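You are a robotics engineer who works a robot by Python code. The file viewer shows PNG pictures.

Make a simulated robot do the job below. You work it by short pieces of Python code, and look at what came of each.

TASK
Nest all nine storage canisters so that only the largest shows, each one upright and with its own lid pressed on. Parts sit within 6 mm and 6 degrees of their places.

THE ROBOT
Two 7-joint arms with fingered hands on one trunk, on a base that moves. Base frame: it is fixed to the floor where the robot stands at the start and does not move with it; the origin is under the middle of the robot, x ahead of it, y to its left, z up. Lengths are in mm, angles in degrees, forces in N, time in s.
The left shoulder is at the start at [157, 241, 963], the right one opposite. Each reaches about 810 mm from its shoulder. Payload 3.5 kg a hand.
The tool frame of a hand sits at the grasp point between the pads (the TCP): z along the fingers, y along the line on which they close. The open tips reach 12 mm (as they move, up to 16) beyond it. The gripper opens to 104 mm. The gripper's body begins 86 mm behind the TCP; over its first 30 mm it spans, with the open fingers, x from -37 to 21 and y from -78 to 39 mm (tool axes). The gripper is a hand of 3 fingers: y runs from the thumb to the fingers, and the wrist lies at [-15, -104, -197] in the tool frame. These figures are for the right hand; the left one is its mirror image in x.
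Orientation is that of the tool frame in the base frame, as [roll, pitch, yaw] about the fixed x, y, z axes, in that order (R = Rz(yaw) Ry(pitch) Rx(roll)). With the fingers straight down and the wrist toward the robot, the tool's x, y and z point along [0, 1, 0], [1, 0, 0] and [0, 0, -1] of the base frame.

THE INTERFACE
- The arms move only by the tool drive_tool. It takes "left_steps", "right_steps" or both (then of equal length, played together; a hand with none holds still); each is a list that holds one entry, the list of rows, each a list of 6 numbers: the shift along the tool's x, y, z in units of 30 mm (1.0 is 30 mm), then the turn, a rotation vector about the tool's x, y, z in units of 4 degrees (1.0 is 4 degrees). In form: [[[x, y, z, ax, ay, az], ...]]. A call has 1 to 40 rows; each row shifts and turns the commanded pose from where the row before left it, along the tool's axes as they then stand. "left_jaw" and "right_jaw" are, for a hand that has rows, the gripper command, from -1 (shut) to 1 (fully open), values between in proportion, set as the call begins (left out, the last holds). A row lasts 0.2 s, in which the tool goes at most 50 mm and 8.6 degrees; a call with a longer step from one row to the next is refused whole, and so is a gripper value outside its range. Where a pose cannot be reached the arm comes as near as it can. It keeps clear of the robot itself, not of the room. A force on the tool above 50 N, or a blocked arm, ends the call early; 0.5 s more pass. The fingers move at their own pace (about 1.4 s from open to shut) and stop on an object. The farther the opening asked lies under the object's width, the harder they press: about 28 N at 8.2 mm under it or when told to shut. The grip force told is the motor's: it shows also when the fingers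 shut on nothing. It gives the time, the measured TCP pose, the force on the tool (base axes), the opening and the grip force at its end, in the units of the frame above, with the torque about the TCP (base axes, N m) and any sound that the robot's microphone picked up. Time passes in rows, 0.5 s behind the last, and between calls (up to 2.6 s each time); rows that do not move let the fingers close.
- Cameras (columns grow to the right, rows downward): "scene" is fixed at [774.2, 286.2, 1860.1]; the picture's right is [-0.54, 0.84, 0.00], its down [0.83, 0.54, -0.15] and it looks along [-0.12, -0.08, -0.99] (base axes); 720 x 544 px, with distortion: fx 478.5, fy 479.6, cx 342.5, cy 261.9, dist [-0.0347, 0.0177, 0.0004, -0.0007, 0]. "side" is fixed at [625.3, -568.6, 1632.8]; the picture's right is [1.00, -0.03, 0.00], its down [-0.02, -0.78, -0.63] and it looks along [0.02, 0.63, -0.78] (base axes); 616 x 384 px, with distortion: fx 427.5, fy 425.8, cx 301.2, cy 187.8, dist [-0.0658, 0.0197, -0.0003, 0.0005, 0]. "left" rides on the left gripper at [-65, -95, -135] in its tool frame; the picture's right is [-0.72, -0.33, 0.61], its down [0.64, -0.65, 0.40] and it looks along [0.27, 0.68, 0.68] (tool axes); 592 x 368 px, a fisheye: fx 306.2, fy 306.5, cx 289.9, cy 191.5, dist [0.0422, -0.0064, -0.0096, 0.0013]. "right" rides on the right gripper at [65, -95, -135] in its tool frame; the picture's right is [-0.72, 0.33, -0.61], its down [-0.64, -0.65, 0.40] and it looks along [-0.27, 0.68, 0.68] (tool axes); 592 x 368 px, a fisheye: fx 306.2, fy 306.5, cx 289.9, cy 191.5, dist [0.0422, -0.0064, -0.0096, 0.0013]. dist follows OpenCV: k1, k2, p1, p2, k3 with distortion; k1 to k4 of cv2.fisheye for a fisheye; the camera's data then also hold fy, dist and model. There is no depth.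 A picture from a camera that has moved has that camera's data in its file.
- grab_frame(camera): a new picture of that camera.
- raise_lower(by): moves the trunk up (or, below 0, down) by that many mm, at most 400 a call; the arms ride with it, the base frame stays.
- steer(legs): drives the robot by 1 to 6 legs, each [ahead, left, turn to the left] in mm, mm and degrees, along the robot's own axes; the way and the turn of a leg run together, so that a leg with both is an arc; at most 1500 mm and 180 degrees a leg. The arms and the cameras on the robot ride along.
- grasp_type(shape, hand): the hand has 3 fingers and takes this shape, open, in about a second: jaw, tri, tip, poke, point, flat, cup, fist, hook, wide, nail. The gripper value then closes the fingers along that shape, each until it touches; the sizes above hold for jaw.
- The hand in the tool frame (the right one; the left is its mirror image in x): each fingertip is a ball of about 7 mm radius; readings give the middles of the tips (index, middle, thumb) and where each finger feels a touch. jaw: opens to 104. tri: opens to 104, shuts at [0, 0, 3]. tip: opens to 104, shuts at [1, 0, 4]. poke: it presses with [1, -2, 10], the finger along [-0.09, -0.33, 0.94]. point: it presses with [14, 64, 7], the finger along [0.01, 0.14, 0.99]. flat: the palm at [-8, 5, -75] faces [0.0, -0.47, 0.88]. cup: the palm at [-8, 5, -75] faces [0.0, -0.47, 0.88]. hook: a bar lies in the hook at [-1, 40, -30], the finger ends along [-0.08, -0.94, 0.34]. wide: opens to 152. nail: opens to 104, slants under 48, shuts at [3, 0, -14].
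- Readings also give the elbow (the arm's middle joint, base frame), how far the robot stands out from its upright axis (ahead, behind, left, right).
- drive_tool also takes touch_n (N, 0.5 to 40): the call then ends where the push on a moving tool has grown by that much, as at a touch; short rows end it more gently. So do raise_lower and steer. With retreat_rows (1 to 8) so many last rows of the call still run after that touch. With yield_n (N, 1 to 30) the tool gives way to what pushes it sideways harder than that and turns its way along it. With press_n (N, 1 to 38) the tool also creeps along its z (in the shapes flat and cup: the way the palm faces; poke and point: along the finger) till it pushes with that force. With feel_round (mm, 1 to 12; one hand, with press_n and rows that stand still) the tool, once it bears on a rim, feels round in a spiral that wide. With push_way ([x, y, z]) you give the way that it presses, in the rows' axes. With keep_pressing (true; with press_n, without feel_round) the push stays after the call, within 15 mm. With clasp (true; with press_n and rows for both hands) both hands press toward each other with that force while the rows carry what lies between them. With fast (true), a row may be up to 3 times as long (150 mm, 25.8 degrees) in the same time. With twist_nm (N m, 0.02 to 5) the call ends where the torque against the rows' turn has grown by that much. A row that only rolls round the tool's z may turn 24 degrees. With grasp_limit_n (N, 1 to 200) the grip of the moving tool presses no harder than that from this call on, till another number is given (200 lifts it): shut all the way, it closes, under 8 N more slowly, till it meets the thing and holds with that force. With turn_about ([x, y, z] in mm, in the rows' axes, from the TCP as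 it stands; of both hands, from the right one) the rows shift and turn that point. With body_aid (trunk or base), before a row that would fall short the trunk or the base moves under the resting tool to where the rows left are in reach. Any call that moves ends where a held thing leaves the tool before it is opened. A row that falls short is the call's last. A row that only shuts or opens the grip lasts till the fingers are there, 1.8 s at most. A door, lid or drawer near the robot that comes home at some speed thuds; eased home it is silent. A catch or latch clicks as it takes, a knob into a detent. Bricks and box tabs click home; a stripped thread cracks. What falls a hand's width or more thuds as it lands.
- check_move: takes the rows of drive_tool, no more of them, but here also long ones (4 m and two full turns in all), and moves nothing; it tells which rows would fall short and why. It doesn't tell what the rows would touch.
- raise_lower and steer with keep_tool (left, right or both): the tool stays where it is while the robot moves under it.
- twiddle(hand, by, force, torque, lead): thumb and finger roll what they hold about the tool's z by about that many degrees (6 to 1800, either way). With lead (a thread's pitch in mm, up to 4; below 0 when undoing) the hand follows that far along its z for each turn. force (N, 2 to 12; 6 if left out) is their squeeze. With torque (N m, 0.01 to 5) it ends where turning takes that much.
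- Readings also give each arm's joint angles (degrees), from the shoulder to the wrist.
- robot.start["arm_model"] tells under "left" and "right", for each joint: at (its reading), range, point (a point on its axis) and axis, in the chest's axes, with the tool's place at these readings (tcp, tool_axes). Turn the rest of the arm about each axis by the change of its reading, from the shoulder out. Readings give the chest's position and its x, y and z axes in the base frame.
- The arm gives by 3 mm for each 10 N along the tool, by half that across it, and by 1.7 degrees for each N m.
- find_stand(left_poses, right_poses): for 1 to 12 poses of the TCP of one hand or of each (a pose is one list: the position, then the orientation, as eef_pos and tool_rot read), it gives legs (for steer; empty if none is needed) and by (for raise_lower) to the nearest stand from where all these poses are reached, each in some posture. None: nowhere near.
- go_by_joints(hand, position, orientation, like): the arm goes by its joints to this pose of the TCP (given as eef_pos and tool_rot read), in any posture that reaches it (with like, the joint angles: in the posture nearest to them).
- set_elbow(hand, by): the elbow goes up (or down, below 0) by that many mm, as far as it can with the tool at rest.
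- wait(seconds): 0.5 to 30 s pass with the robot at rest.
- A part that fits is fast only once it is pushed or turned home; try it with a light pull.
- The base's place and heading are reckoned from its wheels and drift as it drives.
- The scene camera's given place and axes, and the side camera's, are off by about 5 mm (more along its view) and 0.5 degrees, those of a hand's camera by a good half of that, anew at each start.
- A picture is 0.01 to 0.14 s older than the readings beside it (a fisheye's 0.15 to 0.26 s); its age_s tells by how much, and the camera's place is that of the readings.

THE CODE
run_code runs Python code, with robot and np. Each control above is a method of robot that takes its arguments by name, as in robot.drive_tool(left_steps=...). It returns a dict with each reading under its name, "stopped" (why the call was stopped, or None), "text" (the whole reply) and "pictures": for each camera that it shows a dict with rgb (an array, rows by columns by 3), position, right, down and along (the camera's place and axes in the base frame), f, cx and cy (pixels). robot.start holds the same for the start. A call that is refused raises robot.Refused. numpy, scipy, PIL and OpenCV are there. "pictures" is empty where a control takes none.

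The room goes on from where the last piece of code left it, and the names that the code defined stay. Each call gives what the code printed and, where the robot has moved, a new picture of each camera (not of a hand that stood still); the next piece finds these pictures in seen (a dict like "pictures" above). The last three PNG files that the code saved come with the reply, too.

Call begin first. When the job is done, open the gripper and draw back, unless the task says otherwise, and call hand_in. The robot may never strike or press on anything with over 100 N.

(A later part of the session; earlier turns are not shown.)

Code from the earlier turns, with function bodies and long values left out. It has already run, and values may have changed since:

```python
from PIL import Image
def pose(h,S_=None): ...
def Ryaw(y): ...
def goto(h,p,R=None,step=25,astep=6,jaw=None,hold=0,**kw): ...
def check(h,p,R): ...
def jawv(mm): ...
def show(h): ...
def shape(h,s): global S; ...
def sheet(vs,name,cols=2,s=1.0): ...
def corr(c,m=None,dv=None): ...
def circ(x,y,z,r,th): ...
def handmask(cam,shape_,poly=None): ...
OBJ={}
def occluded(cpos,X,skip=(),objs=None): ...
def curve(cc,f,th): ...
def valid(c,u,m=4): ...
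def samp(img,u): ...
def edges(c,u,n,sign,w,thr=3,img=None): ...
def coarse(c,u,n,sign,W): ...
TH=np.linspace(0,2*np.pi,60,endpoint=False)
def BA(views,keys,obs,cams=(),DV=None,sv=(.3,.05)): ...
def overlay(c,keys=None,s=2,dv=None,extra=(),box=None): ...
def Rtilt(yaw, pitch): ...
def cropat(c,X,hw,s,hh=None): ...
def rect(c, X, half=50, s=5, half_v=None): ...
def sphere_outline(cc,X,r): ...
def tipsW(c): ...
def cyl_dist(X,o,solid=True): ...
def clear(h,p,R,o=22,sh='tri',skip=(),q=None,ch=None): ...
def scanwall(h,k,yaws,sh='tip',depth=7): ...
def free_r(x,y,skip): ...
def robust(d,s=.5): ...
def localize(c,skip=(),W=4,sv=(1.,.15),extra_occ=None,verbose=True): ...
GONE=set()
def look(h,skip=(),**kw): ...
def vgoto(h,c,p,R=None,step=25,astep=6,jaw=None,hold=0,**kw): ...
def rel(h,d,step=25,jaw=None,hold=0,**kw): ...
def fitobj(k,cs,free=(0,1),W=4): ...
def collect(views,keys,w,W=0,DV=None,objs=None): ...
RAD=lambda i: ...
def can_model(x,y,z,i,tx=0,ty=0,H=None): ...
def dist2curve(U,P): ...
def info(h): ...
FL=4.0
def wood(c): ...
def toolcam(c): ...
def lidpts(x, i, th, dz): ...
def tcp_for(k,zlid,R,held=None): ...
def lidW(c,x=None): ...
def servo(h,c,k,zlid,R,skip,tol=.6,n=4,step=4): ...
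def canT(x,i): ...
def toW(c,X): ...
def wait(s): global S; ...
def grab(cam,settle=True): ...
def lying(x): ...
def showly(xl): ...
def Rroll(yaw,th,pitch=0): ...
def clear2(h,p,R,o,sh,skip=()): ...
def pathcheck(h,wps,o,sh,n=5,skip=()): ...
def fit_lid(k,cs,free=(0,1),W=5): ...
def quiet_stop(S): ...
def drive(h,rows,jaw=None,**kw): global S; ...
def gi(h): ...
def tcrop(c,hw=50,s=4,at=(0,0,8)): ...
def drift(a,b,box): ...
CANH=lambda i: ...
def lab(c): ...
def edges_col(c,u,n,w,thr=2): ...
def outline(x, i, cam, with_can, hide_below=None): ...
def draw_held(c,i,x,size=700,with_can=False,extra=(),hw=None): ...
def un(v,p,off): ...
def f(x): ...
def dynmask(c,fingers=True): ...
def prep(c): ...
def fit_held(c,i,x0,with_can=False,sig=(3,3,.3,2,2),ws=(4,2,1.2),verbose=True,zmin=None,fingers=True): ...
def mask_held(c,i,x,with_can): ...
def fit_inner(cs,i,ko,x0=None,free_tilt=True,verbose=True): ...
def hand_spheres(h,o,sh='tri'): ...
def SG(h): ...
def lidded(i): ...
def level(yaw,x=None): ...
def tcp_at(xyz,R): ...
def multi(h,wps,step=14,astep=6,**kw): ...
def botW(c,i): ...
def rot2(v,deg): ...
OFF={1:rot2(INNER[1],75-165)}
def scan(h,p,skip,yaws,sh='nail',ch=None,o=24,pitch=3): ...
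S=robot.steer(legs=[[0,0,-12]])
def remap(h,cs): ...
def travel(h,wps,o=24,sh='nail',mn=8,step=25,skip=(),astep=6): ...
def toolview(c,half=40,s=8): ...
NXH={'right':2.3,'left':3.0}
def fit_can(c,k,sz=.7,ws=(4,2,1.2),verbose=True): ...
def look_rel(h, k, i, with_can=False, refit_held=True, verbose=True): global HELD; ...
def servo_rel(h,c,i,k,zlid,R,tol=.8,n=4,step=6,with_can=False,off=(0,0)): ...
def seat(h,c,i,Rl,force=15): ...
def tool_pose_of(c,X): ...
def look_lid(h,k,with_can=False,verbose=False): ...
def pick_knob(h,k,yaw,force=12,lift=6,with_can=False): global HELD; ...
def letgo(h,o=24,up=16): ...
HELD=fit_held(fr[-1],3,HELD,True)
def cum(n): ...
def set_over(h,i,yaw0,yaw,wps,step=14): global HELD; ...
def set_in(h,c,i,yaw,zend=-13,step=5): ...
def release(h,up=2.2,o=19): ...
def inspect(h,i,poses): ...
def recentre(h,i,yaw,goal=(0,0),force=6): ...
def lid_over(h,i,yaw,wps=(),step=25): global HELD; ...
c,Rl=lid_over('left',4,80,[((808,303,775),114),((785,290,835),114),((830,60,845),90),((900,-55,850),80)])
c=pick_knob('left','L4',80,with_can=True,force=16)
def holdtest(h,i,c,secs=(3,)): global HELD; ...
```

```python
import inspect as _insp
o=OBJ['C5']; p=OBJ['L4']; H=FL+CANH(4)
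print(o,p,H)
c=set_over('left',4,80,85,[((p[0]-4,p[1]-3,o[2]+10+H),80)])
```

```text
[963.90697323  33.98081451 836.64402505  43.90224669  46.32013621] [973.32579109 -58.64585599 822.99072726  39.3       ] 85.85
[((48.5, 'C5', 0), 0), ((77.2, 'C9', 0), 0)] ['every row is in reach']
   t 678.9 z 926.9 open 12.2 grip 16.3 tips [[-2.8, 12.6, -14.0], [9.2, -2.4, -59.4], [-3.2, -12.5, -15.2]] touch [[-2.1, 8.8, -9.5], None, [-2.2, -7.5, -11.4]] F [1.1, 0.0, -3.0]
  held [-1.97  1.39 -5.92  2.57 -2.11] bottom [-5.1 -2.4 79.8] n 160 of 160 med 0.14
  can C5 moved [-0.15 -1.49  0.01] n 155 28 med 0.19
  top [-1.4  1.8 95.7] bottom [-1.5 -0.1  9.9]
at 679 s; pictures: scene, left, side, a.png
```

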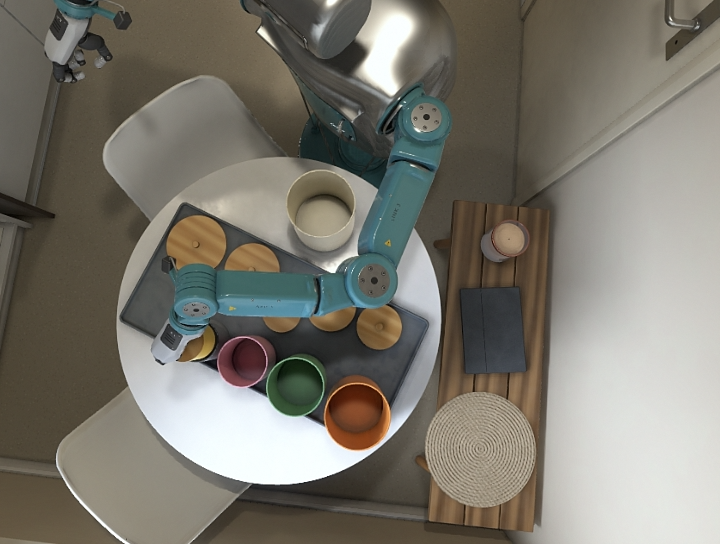

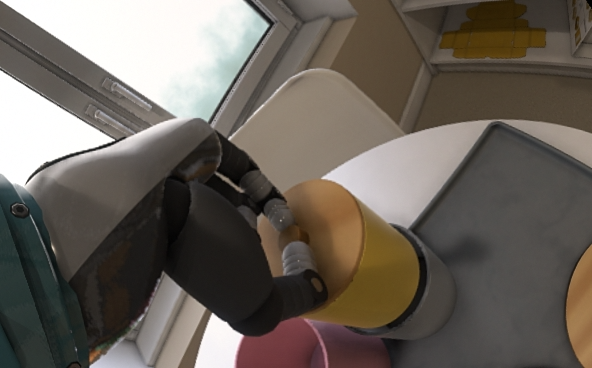

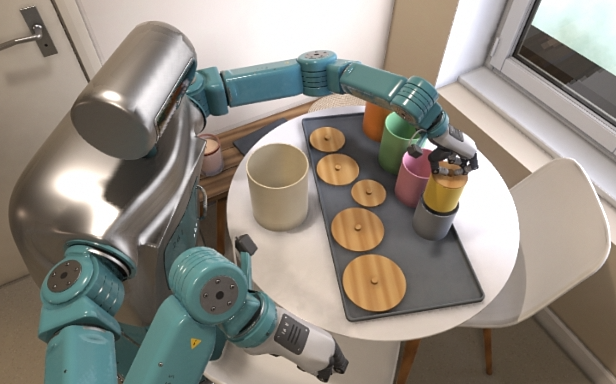

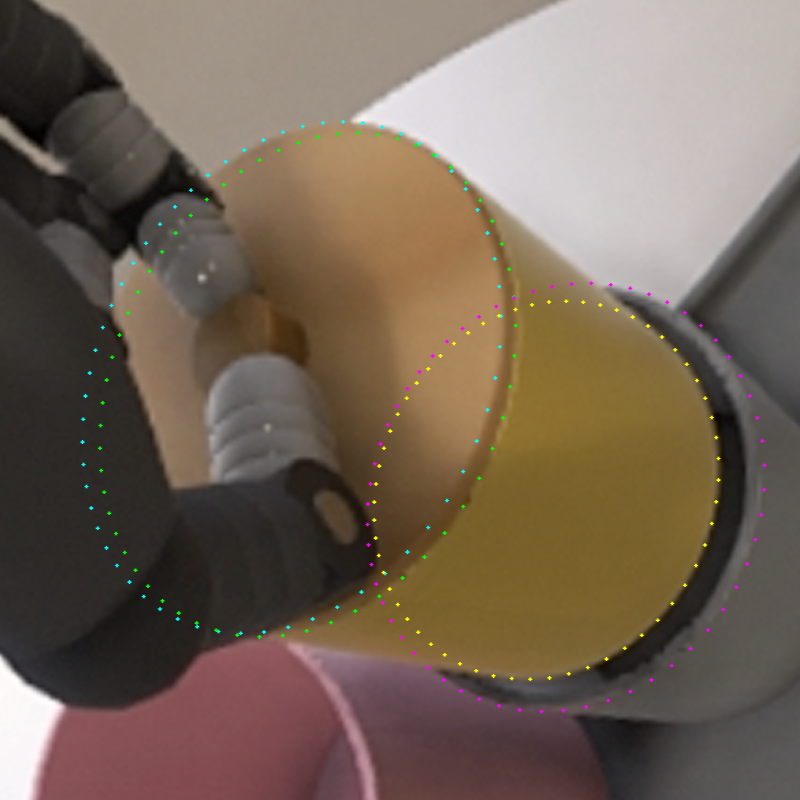

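```python
c=set_in('left',c,4,85)
print(S['text'])
```

```text
aim offset [ 0.3 -1.3]
  top [ 0.2 -2.2  5.5]
   !! stopped in row 19 (left hand): the force on the tool changed by as much as was asked []
   t 689.9 z 821.6 open 12.1 grip 16.5 tips [[-2.8, 12.6, -14.0], [9.2, -2.4, -59.4], [-3.0, -12.8, -15.9]] touch [[-2.3, 7.6, -10.0], None, [-2.7, -7.1, -10.1]] F [-0.7, -0.8, -1.9]
  top [  1.8  -2.  -10.1]
t: 690.4
left_eef_pos: [965.3, 33.0, 821.7]
left_tool_rot: [177.2, -2.2, 84.7]
left_contact_force: [-0.3, -0.1, -2.1]
left_mean force: [0.14, 0.38, -1.8]
left_ft_torque: [0.03, -0.02, -0.02]
left_opening: 12.1
left_gripper_force: 16.5
left_shape: nail
left_fingertips: [[-2.8, 12.6, -14.0], [9.2, -2.4, -59.4], [-3.0, -12.8, -15.9]]
left_touch: [[-2.0, 8.7, -10.5], -, [-2.6, -6.8, -9.6]]
left_joint angles: [99.0, 29.8, -77.2, 77.1, 47.4, -73.6, 54.4]
left_elbow: [679.7, 269.7, 986.8]
right_eef_pos: [631.5, -383.4, 1023.2]
right_tool_rot: [-179.9, 0.0, 68.1]
right_contact_force: [0.0, -1.1, 0.0]
right_mean force: [-0.19, -0.15, -0.02]
right_ft_torque: [0.02, -0.03, 0.0]
right_opening: 23.7
right_gripper_force: 0.0
right_shape: nail
right_fingertips: [[2.1, 18.7, -13.8], [-7.7, -3.9, -47.1], [2.7, -20.0, -15.5]]
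right_joint angles: [120.6, 62.7, -60.3, 124.5, 82.3, -108.0, 65.8]
right_elbow: [389.7, -550.9, 1072.4]
trunk travel left (down, up): [-124.0, 630.0]
robot x, y, heading: [210.1, -8.0, -11.6]
stands out: [787.0, 240.0, 438.0, 568.0]
chest position: [319.5, -30.1, 1030.6]
chest axes: [[0.9315, -0.1916, -0.3092], [0.2014, 0.9795, -0.0001], [0.3029, -0.0622, 0.951]]
at 690 s; pictures: scene, left, side
```

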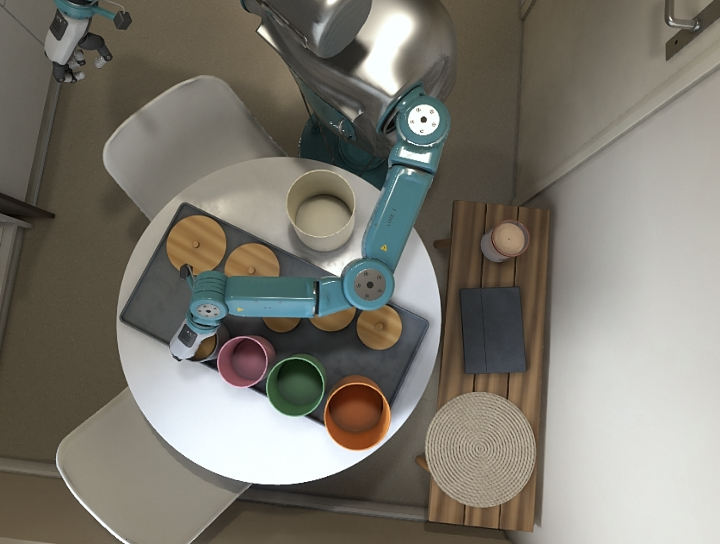

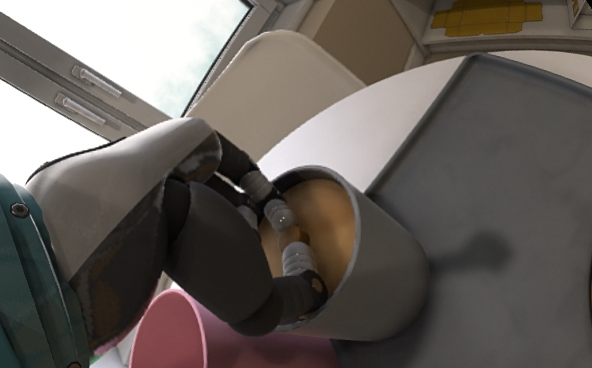

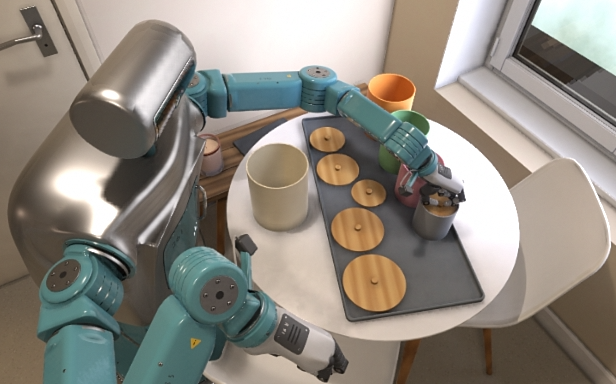

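```python
release('left',up=0.8); cs=inspect('left',4,[((965,80,920),85),((945,85,925),50)])
print(OBJ['C5'])
```

```text
t 692.4 z 822.9 open 19.2 grip 0.1 tips [[-3.4, 16.0, -13.7], [9.2, -2.4, -59.4], [-1.6, -15.5, -15.4]] touch [[-1.2, 37.9, -14.2], None, [0.5, -47.6, -17.7]] F [0.39, -0.38, -0.17]
[((50.0, 'C6', 0), 0)] ['every row is in reach']
  loc [] med None dv [0. 0. 0. 0. 0. 0.] tcp [964.6  80.4 920.7] [179.8   0.3  85.1] read [963.6  80.2 920.7]
[((75.3, 'C6', 0), 0)] ['every row is in reach']
  loc ['C6', 'L5', 'L8', 'L9'] med 0.1 dv [ 0.56  0.61 -0.47  0.01 -0.1   0.01] tcp [945.7  86.2 924.8] [180.    0.3  49.9] read [946.3  84.1 924.9]
  fit C5 [960.72  34.54 836.64  43.9   46.32] was [963.91  33.98 836.64] n 119 med 0.33
  inner 4 offset [  3.95  -1.99 -11.67] tilt [0.1 0.2] n 202 med 0.21
  cumulative {5: [0.0, 0.0], 4: [3.9, -2.0], 3: [1.7, -0.8], 2: [3.0, 2.0], 1: [5.3, -0.2]}
[960.71647915  34.53719709 836.64402505  43.90224669  46.32013621]
at 698 s; pictures: scene, left, side, inner.png
```

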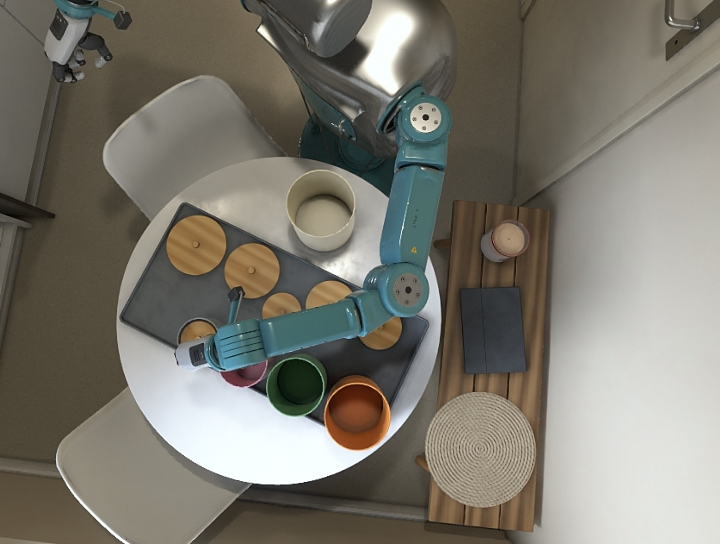

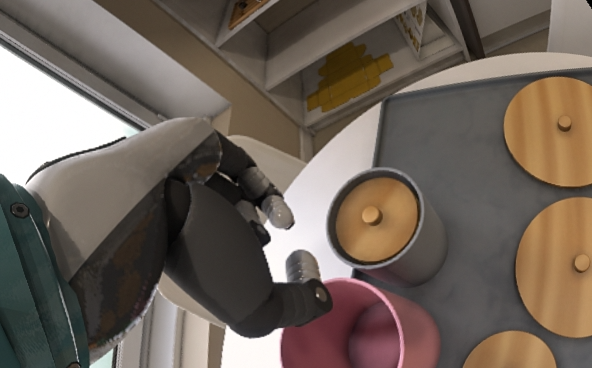

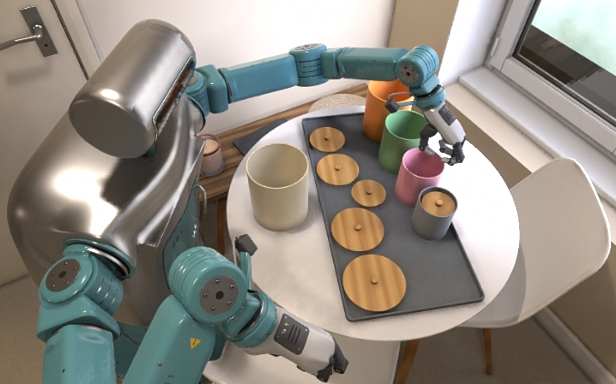

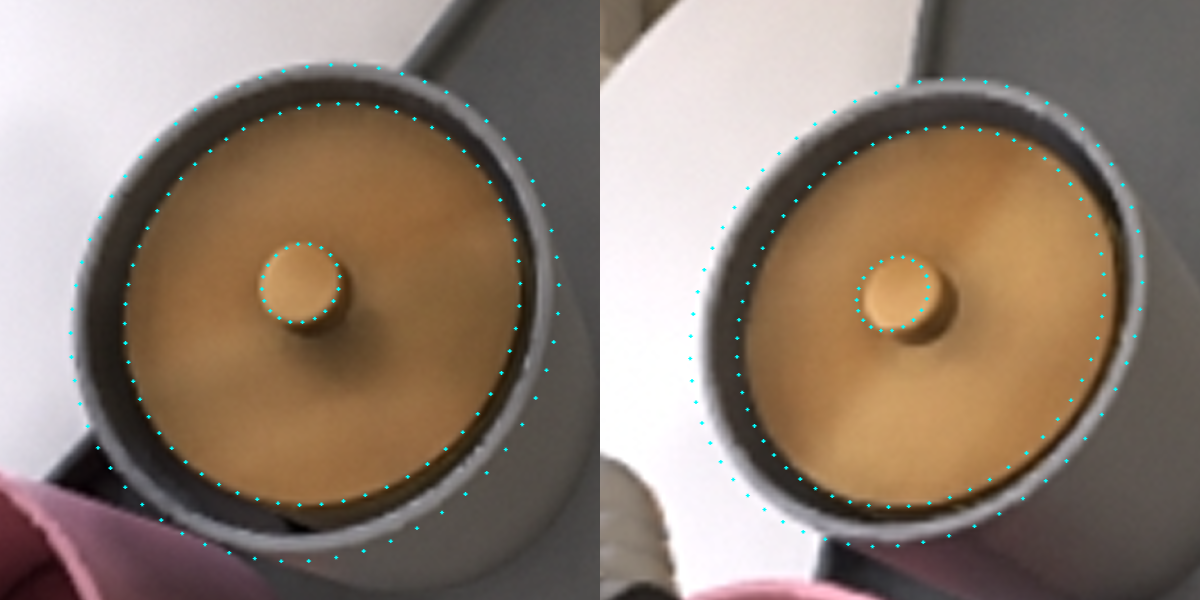

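```python
h='left'
OBJ['C5']=np.array([963.8,33.0,836.64,43.9,46.32])
cs2=[cs[1]]
p=(935,75,930);y=65
m,ok=pathcheck(h,[(p,y)],24,'nail',n=3)
if ok and m>8: goto(h,p,y); cs2.append(look(h,('C5',)))
OBJ['C5']=fitobj('C5',cs2); OBJ['C5']=fitobj('C5',cs2); x=fit_inner(cs2,4,'C5')
```

```text
[((79.7, 'C6', 0), 0)] ['every row is in reach']
  loc ['C6', 'L8', 'L9'] med 0.1 dv [-0.07  1.45 -0.48  0.11 -0.04 -0.08] tcp [933.5  77.1 930.7] [-179.9   -0.2   65. ] read [935.   77.3 930.6]
  fit C5 [960.7   34.04 836.64  43.9   46.32] was [963.8   33.   836.64] n 163 med 0.29
  fit C5 [960.7   33.99 836.64  43.9   46.32] was [960.7   34.04 836.64] n 167 med 0.3
  inner 4 offset [  1.87  -1.82 -11.41] tilt [0.  0.5] n 238 med 0.12
at 700 s; pictures: scene, left, side, inner.png
```

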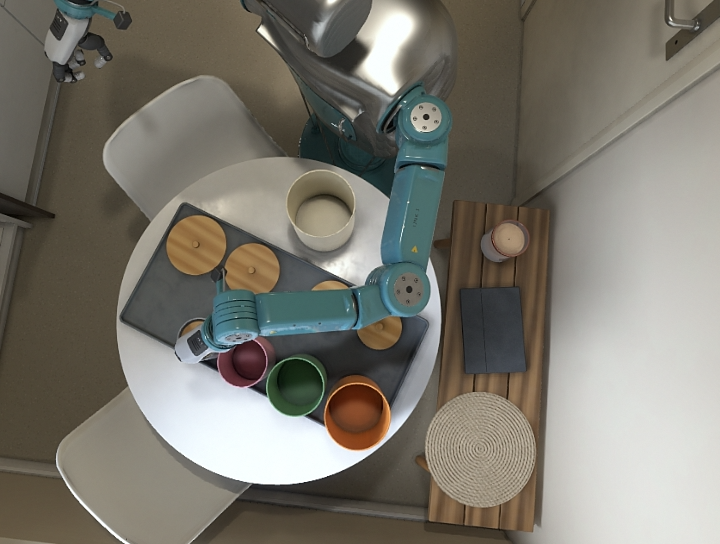

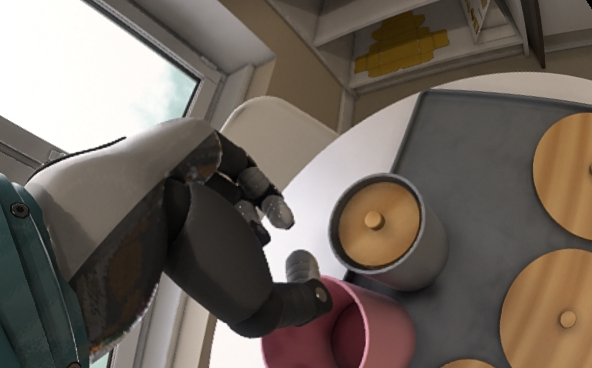

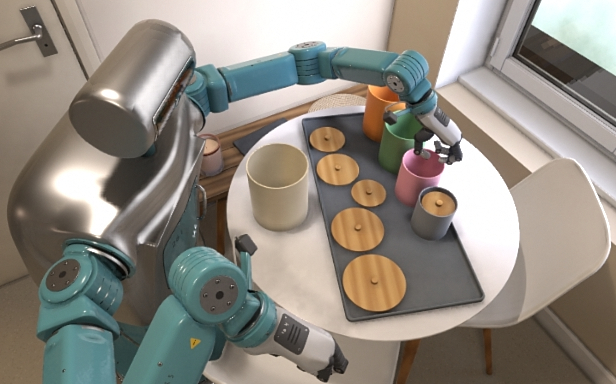

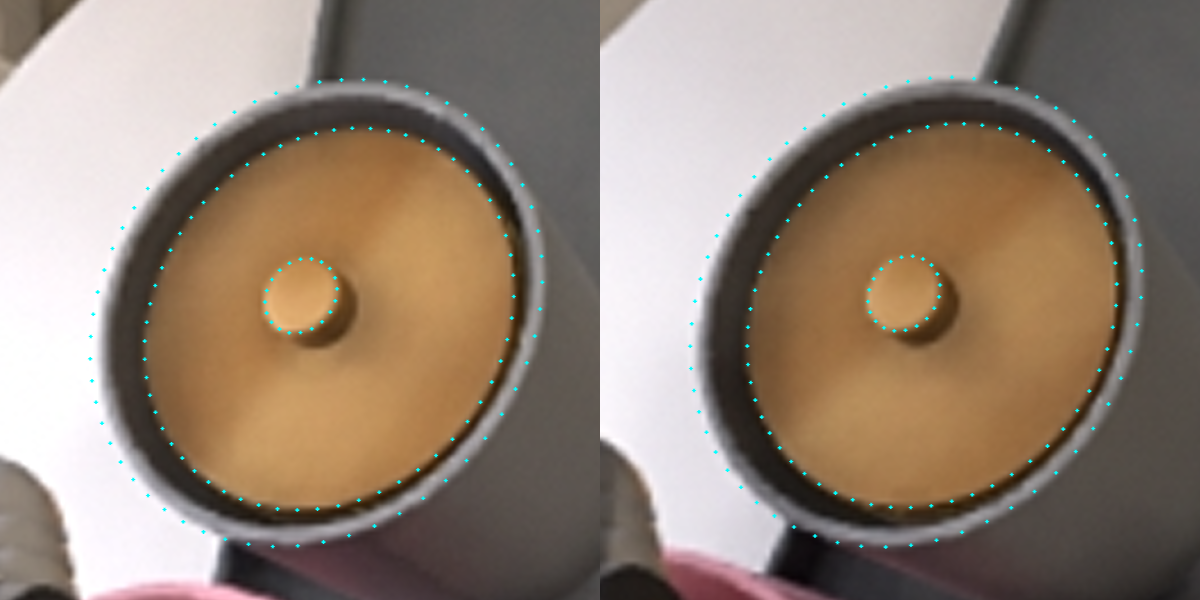

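```python
OFF[4]=x[:2]-OBJ['C5'][:2]; print({j:v.round(1).tolist() for j,v in cum(5).items()})
h='left'; yaw=38; R=Rtilt(yaw,3); L=OBJ['L5']; print(L, GONE)
travel(h,[((880,100,930),50),((L[0],L[1],900),R),((L[0],L[1],830),R)])
c=look(h); vgoto(h,c,L[:3]+[0,0,45],R,step=8,touch_n=2); print(S['stopped'])
c=look(h)
```

```text
{5: [0.0, 0.0], 4: [1.9, -1.8], 3: [-0.3, -0.7], 2: [0.9, 2.2], 1: [3.2, -0.1]}
[818.5156532  138.01651719 744.08150408  45.72982725] {'L1', 'C3', 'L3', 'C4', 'C2', 'C1', 'L2', 'L4'}
[((84.3, 'C6', 0), 0), ((77.0, 'C6', 0), 0), ((46.5, 'C6', 0), 0)] ['every row is in reach']
  loc ['C5', 'L5', 'L7', 'L8', 'L9'] med 0.11 dv [ 1.05  0.42 -0.97 -0.02 -0.01 -0.02] tcp [817.  139.4 831.4] [177.1   0.1  38.2] read [818.4 139.2 831.8]
None
  loc ['C5', 'L5', 'L7', 'L8', 'L9'] med 0.12 dv [ 0.07 -0.38 -2.13 -0.07  0.17  0.07] tcp [817.4 138.7 788.7] [176.9   0.1  37.7] read [818.3 138.2 787.8]
at 706 s; pictures: scene, left, side
```

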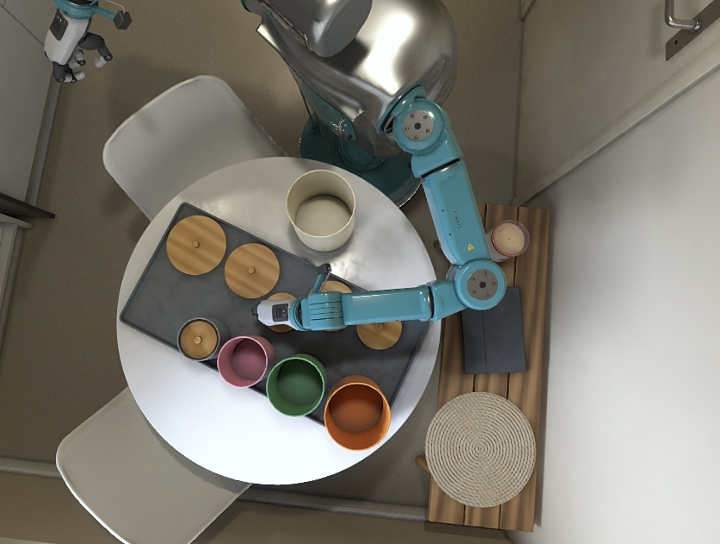

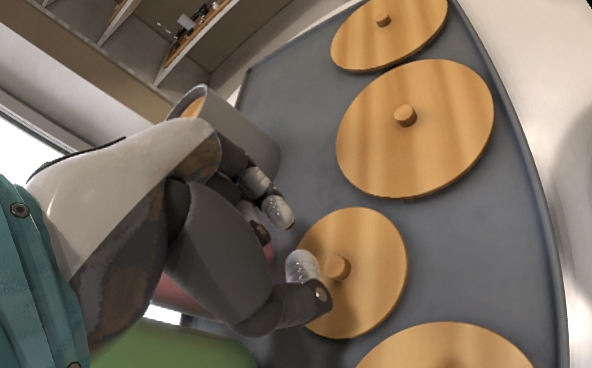

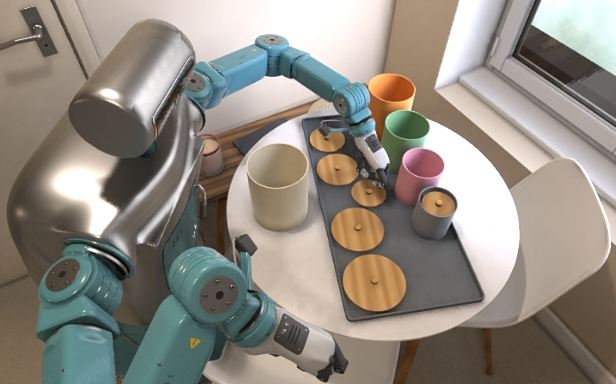

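```python
c=pick_knob('left','L5',38)
Image.fromarray(draw_held(c,5,HELD,700,False)).save('a.png')
```

```text
shift [-0.39  0.17 -0.  ]
  pre [-0.85 -0.32 -4.42] shift [-0.22  0.13 -0.01]
  pre [ 0.48  1.11 -3.42] shift [-0.16  0.17 -0.01]
   !! stopped in row 5 (left hand): the force on the tool changed by as much as was asked []
  touch: lid in tool [-2.74 -1.69 -4.38  3.06 -0.32] None
   t 716.9 z 737.9 open 10.4 grip 12.0 tips [[-3.5, 11.9, -12.5], [8.9, -2.7, -57.9], [-3.3, -13.4, -14.8]] touch [[-3.2, 6.8, -10.6], None, [-2.7, -9.3, -10.6]] F [0.16, 1.22, 3.58]
  shut: lid in tool [-3.37  0.23 -4.96  3.16  0.09]
   t 719.0 z 743.9 open 9.8 grip 11.1 tips [[-3.5, 11.9, -12.5], [8.9, -2.7, -57.9], [-3.3, -13.4, -14.8]] touch [[-3.0, 6.9, -10.9], None, [-3.8, -9.1, -11.0]] F [0.43, 0.18, -0.4]
  held [-3.52  0.   -4.91  3.4   0.01] bottom  n 73 of 74 med 0.11
at 719 s; pictures: scene, left, side, a.png
```

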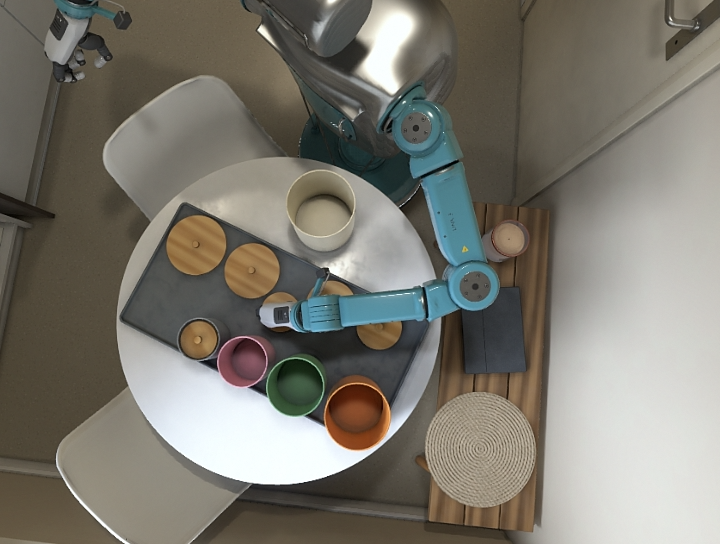

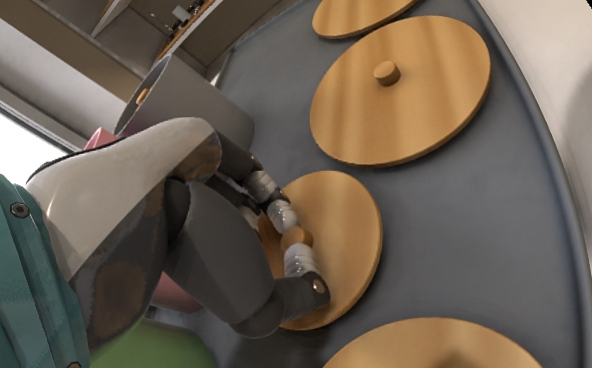

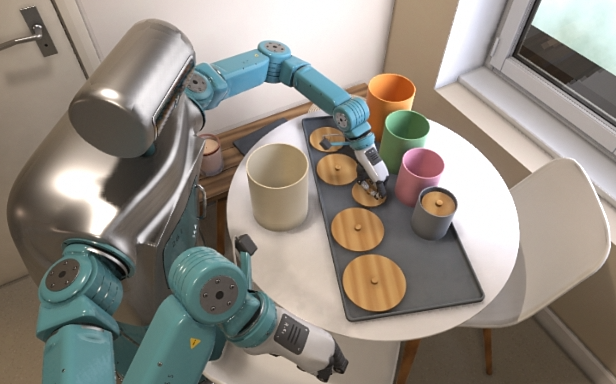

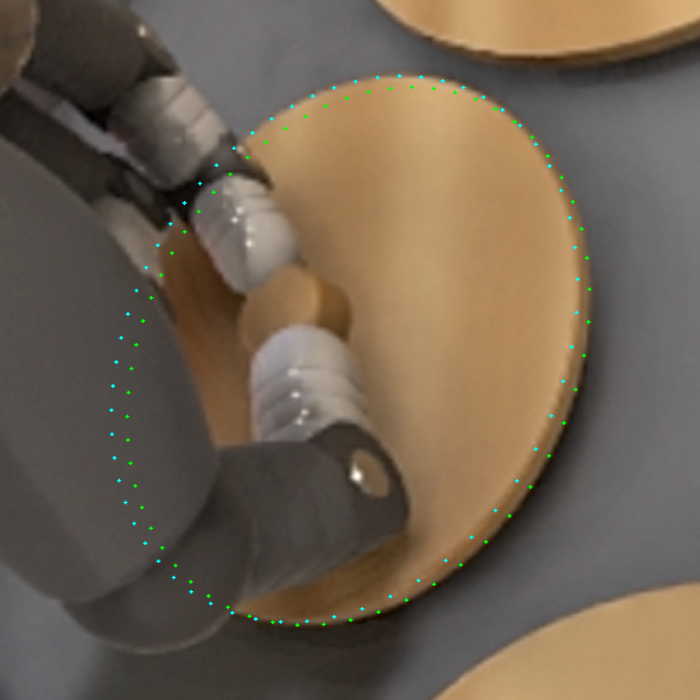

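```python
L=OBJ['L5']
c,Rl=lid_over('left',5,75,[((L[0],L[1],895),38),((900,80,895),60)])
```

```text
[((38.5, 'C6', 0), 0), ((47.9, 'C6', 0), 0), ((36.6, 'C6', 0), 0)] ['every row is in reach']
   t 722.3 z 857.6 open 9.8 grip 12.5 tips [[-3.5, 11.9, -12.5], [8.9, -2.7, -57.9], [-3.3, -13.4, -14.8]] touch [[-2.7, 7.2, -11.2], None, [-2.6, -8.9, -10.8]] F [0.1, -0.2, -0.4]
  held [-3.63  0.06 -4.79  3.62 -0.26] bottom  n 72 of 74 med 0.11
  can C5 moved [-1.26  0.09 -0.01] n 111 9 med 0.19
  err [-0.03 -0.35 -1.07] rot [176.2   0.1  75. ]
   t 724.3 z 841.2 open 9.8 grip 12.1 tips [[-3.5, 11.9, -12.5], [8.9, -2.7, -57.9], [-3.3, -13.4, -14.8]] touch [[-3.0, 7.6, -11.0], None, [-2.1, -8.5, -10.8]] F [0.01, -0.26, 0.27]
at 724 s; pictures: scene, left, side, b.png
```

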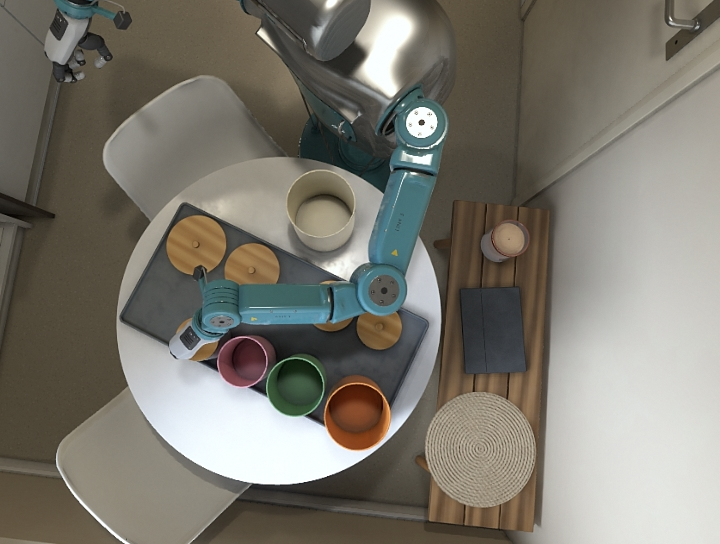

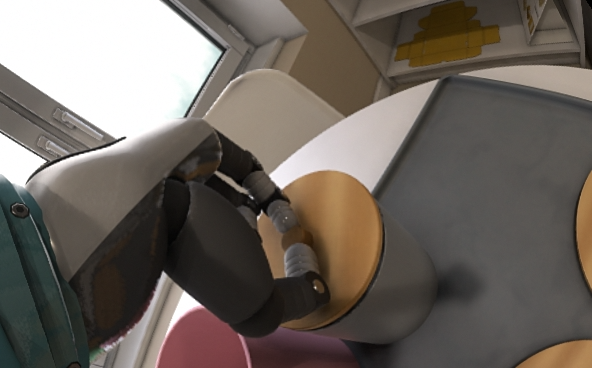

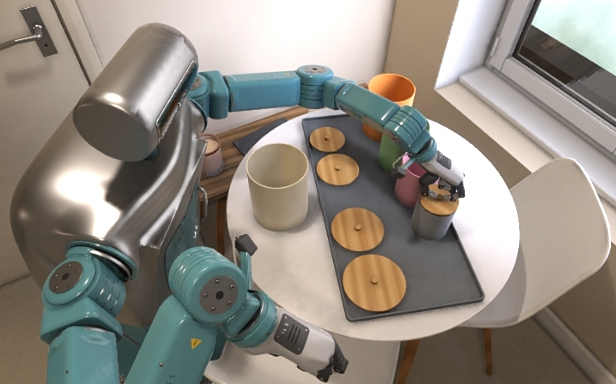

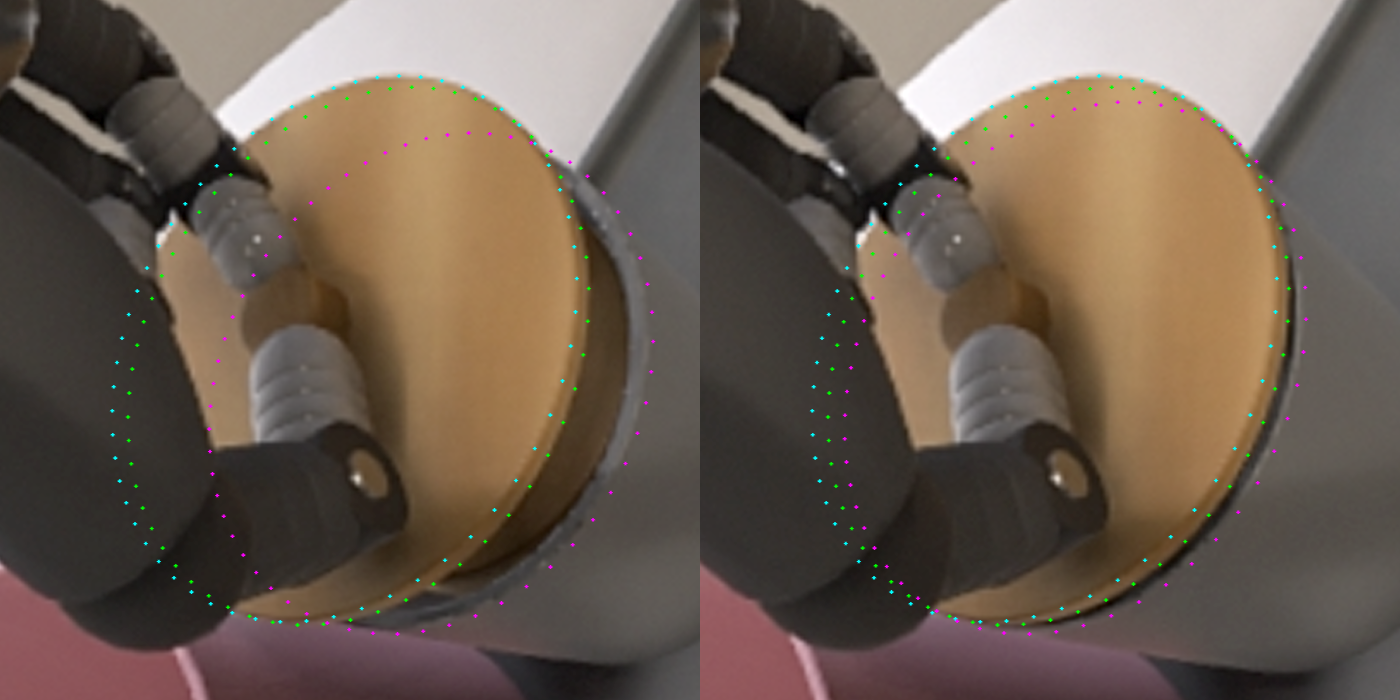

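```python
c,snap=seat('left',c,5,Rl); print(snap); print(S['text'][:400])
```

```text
!! stopped in row 7 (left hand): the force on the tool changed by as much as was asked []
  can C5 moved [-1.13 -0.52 -0.01] n 92 0 med 0.16
  touch: lid-rim [0.28 0.01 5.87]
   t 726.8 z 836.7 open 9.8 grip 12.1 tips [[-3.5, 11.9, -12.5], [8.9, -2.7, -57.9], [-3.3, -13.4, -14.8]] touch [[-2.5, 6.5, -11.5], None, [-2.7, -8.5, -11.2]] F [0.21, 0.73, 0.83]
   !!  ['heard: snap']
   t 728.9 z 834.2 open 10.9 grip 11.8 tips [[-2.7, 12.2, -13.6], [8.6, -1.5, -57.9], [-2.5, -14.0, -16.6]] touch [[-2.1, 7.4, -10.3], None, [-2.1, -8.8, -9.2]] F [-2.25, 1.05, 12.11]
  can C5 moved [ 0.55 -0.9   0.01] n 92 0 med 0.2
  pressed: lid-rim [-0.45 -0.56  4.47] snap True
True
t: 729.4
left_eef_pos: [962.8, 35.8, 834.2]
left_tool_rot: [175.9, -0.2, 74.9]
left_contact_force: [-1.5, 1.9, 15.1]
left_mean force: [-1.6, 1.69, 14.4]
left_ft_torque: [-0.04, 0.1, 0.02]
left_opening: 10.9
left_gripper_force: 12.4
left_shape: nail
left_fingertips: [[-2.7, 12.2, -13.6], [8.6, -1.5, -57.9], [-2.5, -14.0, -16.6]]
left_touch: [[-2.0, 6.9, -10.1], -, [-2.2, -9.0, -9.8]]
left_joint ang
at 729 s; pictures: scene, left, side, a.png
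```

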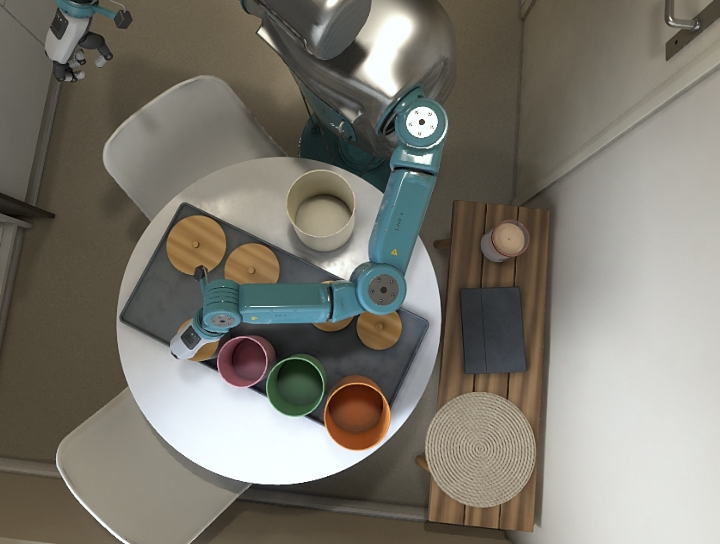

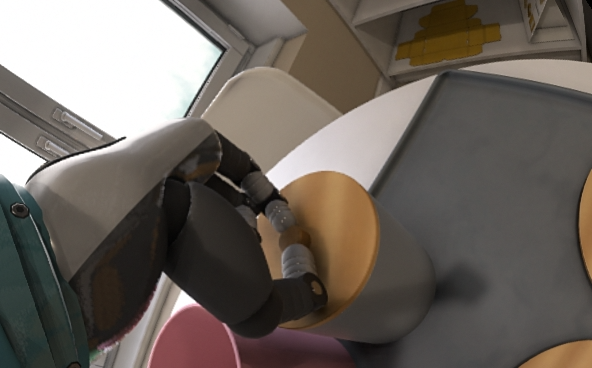

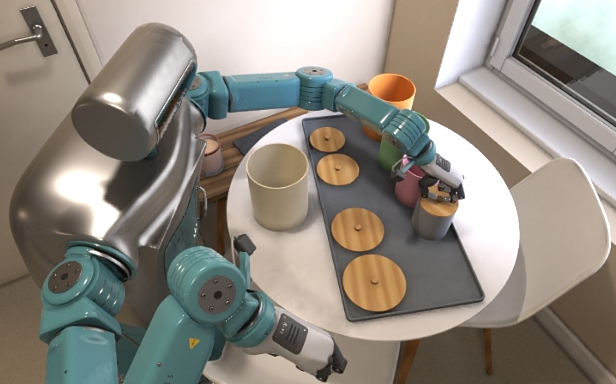

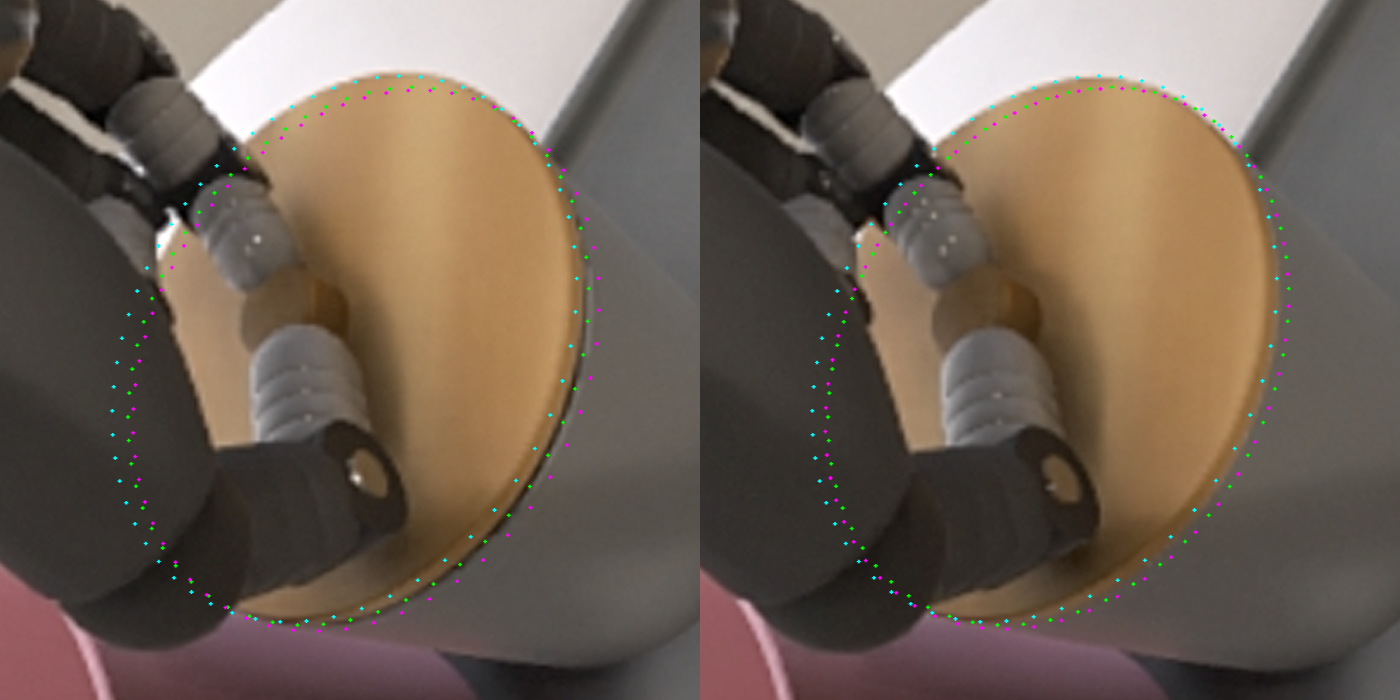

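```python
h='left'
letgo(h); lidded(5)
c=pick_knob(h,'L5',80,with_can=True,force=18)
fr=holdtest(h,5,c)
```

```text
unloaded to [2.1, -1.4, 5.9]
  shift [-0.48  0.19 -0.01]
  pre [ 0.7   0.76 -3.12] shift [-1.62 -0.89 -0.07]
  pre [ 0.18  0.16 -3.38] shift [-0.56  0.34 -0.01]
   !! stopped in row 5 (left hand): the force on the tool changed by as much as was asked []
  touch: lid in tool [-1.63 -0.19 -4.79  2.5   0.09] [None, None, [-1.3, -21.6, -7.7]]
   t 741.9 z 834.5 open 8.6 grip 18.0 tips [[-12.9, 9.1, -14.1], [10.2, -3.2, -56.2], [-2.9, -13.2, -15.4]] touch [[-8.0, 5.9, -8.7], None, [-4.6, -8.1, -10.9]] F [-0.61, -0.21, 2.9]
  shut: lid in tool [-2.9   0.87 -5.65  2.88  0.17]
   t 744.1 z 838.3 open 8.1 grip 17.9 tips [[-7.0, 11.3, -14.0], [8.7, -2.8, -58.0], [-5.8, -13.4, -15.5]] touch [[-4.1, 7.0, -8.3], None, [-2.7, -8.7, -7.9]] F [0.04, -0.28, -3.15]
  held [-2.83  0.19 -5.23  2.79 -1.12] bottom [-4.9 -4.9 98.2] n 195 of 213 med 0.18
   t 747.1 z 838.1 open 7.9 grip 17.9 tips [[-7.0, 11.3, -14.0], [8.7, -2.8, -58.0], [-5.8, -13.4, -15.5]] touch [[-5.4, 6.8, -7.6], None, [-2.6, -9.2, -8.6]] F [0.02, -0.06, -3.07]
  held [-3.   -0.1  -4.84  1.84 -1.69] bottom [-6.1 -3.4 98.7] n 170 of 215 med 0.16
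at 747 s; pictures: scene, left, side, a.png
```

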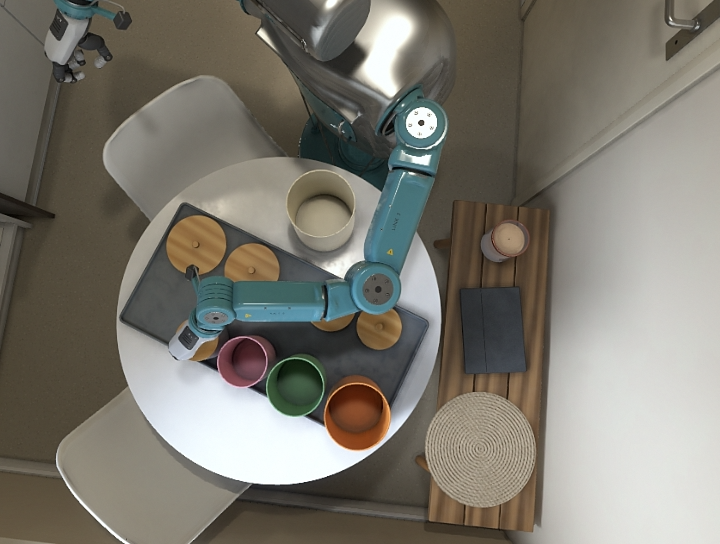

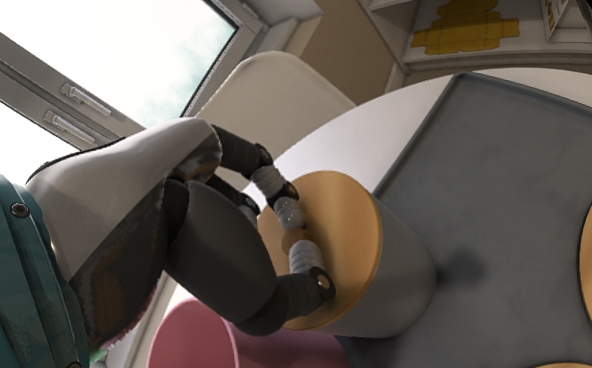

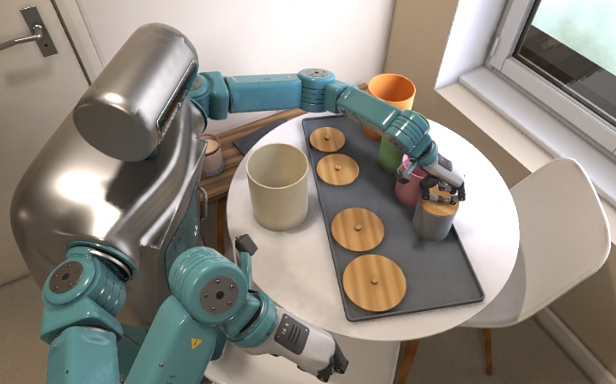

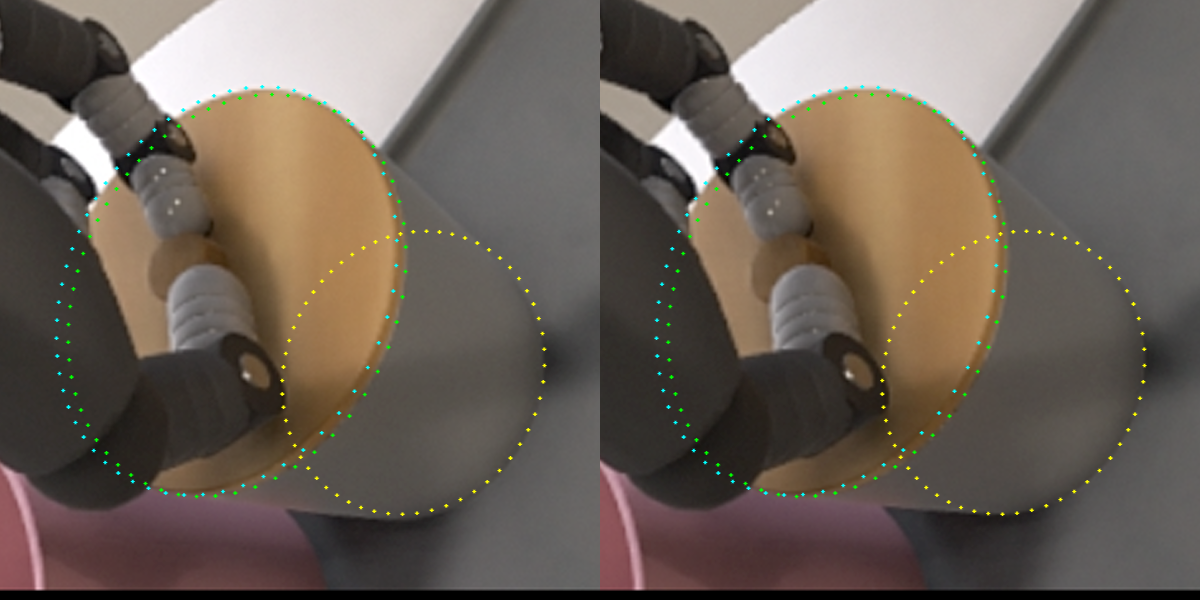

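```python
h='left'
rel(h,(0,0,-8),step=1,touch_n=2.5); gi(h)
letgo(h)
GONE.discard('L5')
c=look(h,('L5',)); 
print(S['text'])
```

```text
!! stopped in row 8 (left hand): the force on the tool changed by as much as was asked []
   t 749.2 z 835.8 open 8.2 grip 17.6 tips [[-7.0, 11.3, -14.0], [8.7, -2.8, -58.0], [-5.8, -13.4, -15.5]] touch [[-5.1, 7.7, -8.1], None, [-2.9, -9.5, -8.6]] F [0.3, -0.6, 1.4]
  loc [] med None dv [0. 0. 0. 0. 0. 0.] tcp [963.3  34.9 851.4] [177.2   0.2  80. ] read [962.9  34.2 851.4]
t: 753.0
left_eef_pos: [962.9, 34.2, 851.4]
left_tool_rot: [177.3, 0.2, 79.9]
left_contact_force: [0.3, 0.0, 0.0]
left_mean force: [0.32, -0.13, 0.31]
left_ft_torque: [0.03, 0.05, 0.01]
left_opening: 25.2
left_gripper_force: 0.1
left_shape: nail
left_fingertips: [[-1.3, 18.7, -14.5], [10.2, -3.7, -48.6], [-2.2, -20.6, -15.4]]
left_joint angles: [97.9, 31.5, -68.0, 79.1, 49.6, -76.0, 46.0]
left_elbow: [678.1, 278.6, 980.3]
right_eef_pos: [631.3, -386.1, 1022.9]
right_tool_rot: [-179.9, 0.0, 68.1]
right_contact_force: [-0.1, -0.1, 0.2]
right_mean force: [-0.08, -0.32, 0.23]
right_ft_torque: [0.04, 0.03, -0.03]
right_opening: 23.7
right_gripper_force: 0.0
right_shape: nail
right_fingertips: [[2.1, 18.7, -13.8], [-7.7, -3.9, -47.1], [3.3, -19.9, -15.0]]
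right_joint angles: [121.4, 62.4, -59.6, 124.2, 82.9, -108.9, 65.8]
right_elbow: [391.6, -553.4, 1069.9]
trunk travel left (down, up): [-120.0, 634.0]
robot x, y, heading: [210.1, -8.0, -11.6]
stands out: [789.0, 240.0, 451.0, 568.0]
chest position: [321.7, -30.0, 1024.9]
chest axes: [[0.9296, -0.1912, -0.3151], [0.2014, 0.9795, 0.0], [0.3086, -0.0635, 0.9491]]
at 753 s; pictures: scene, left, side
```

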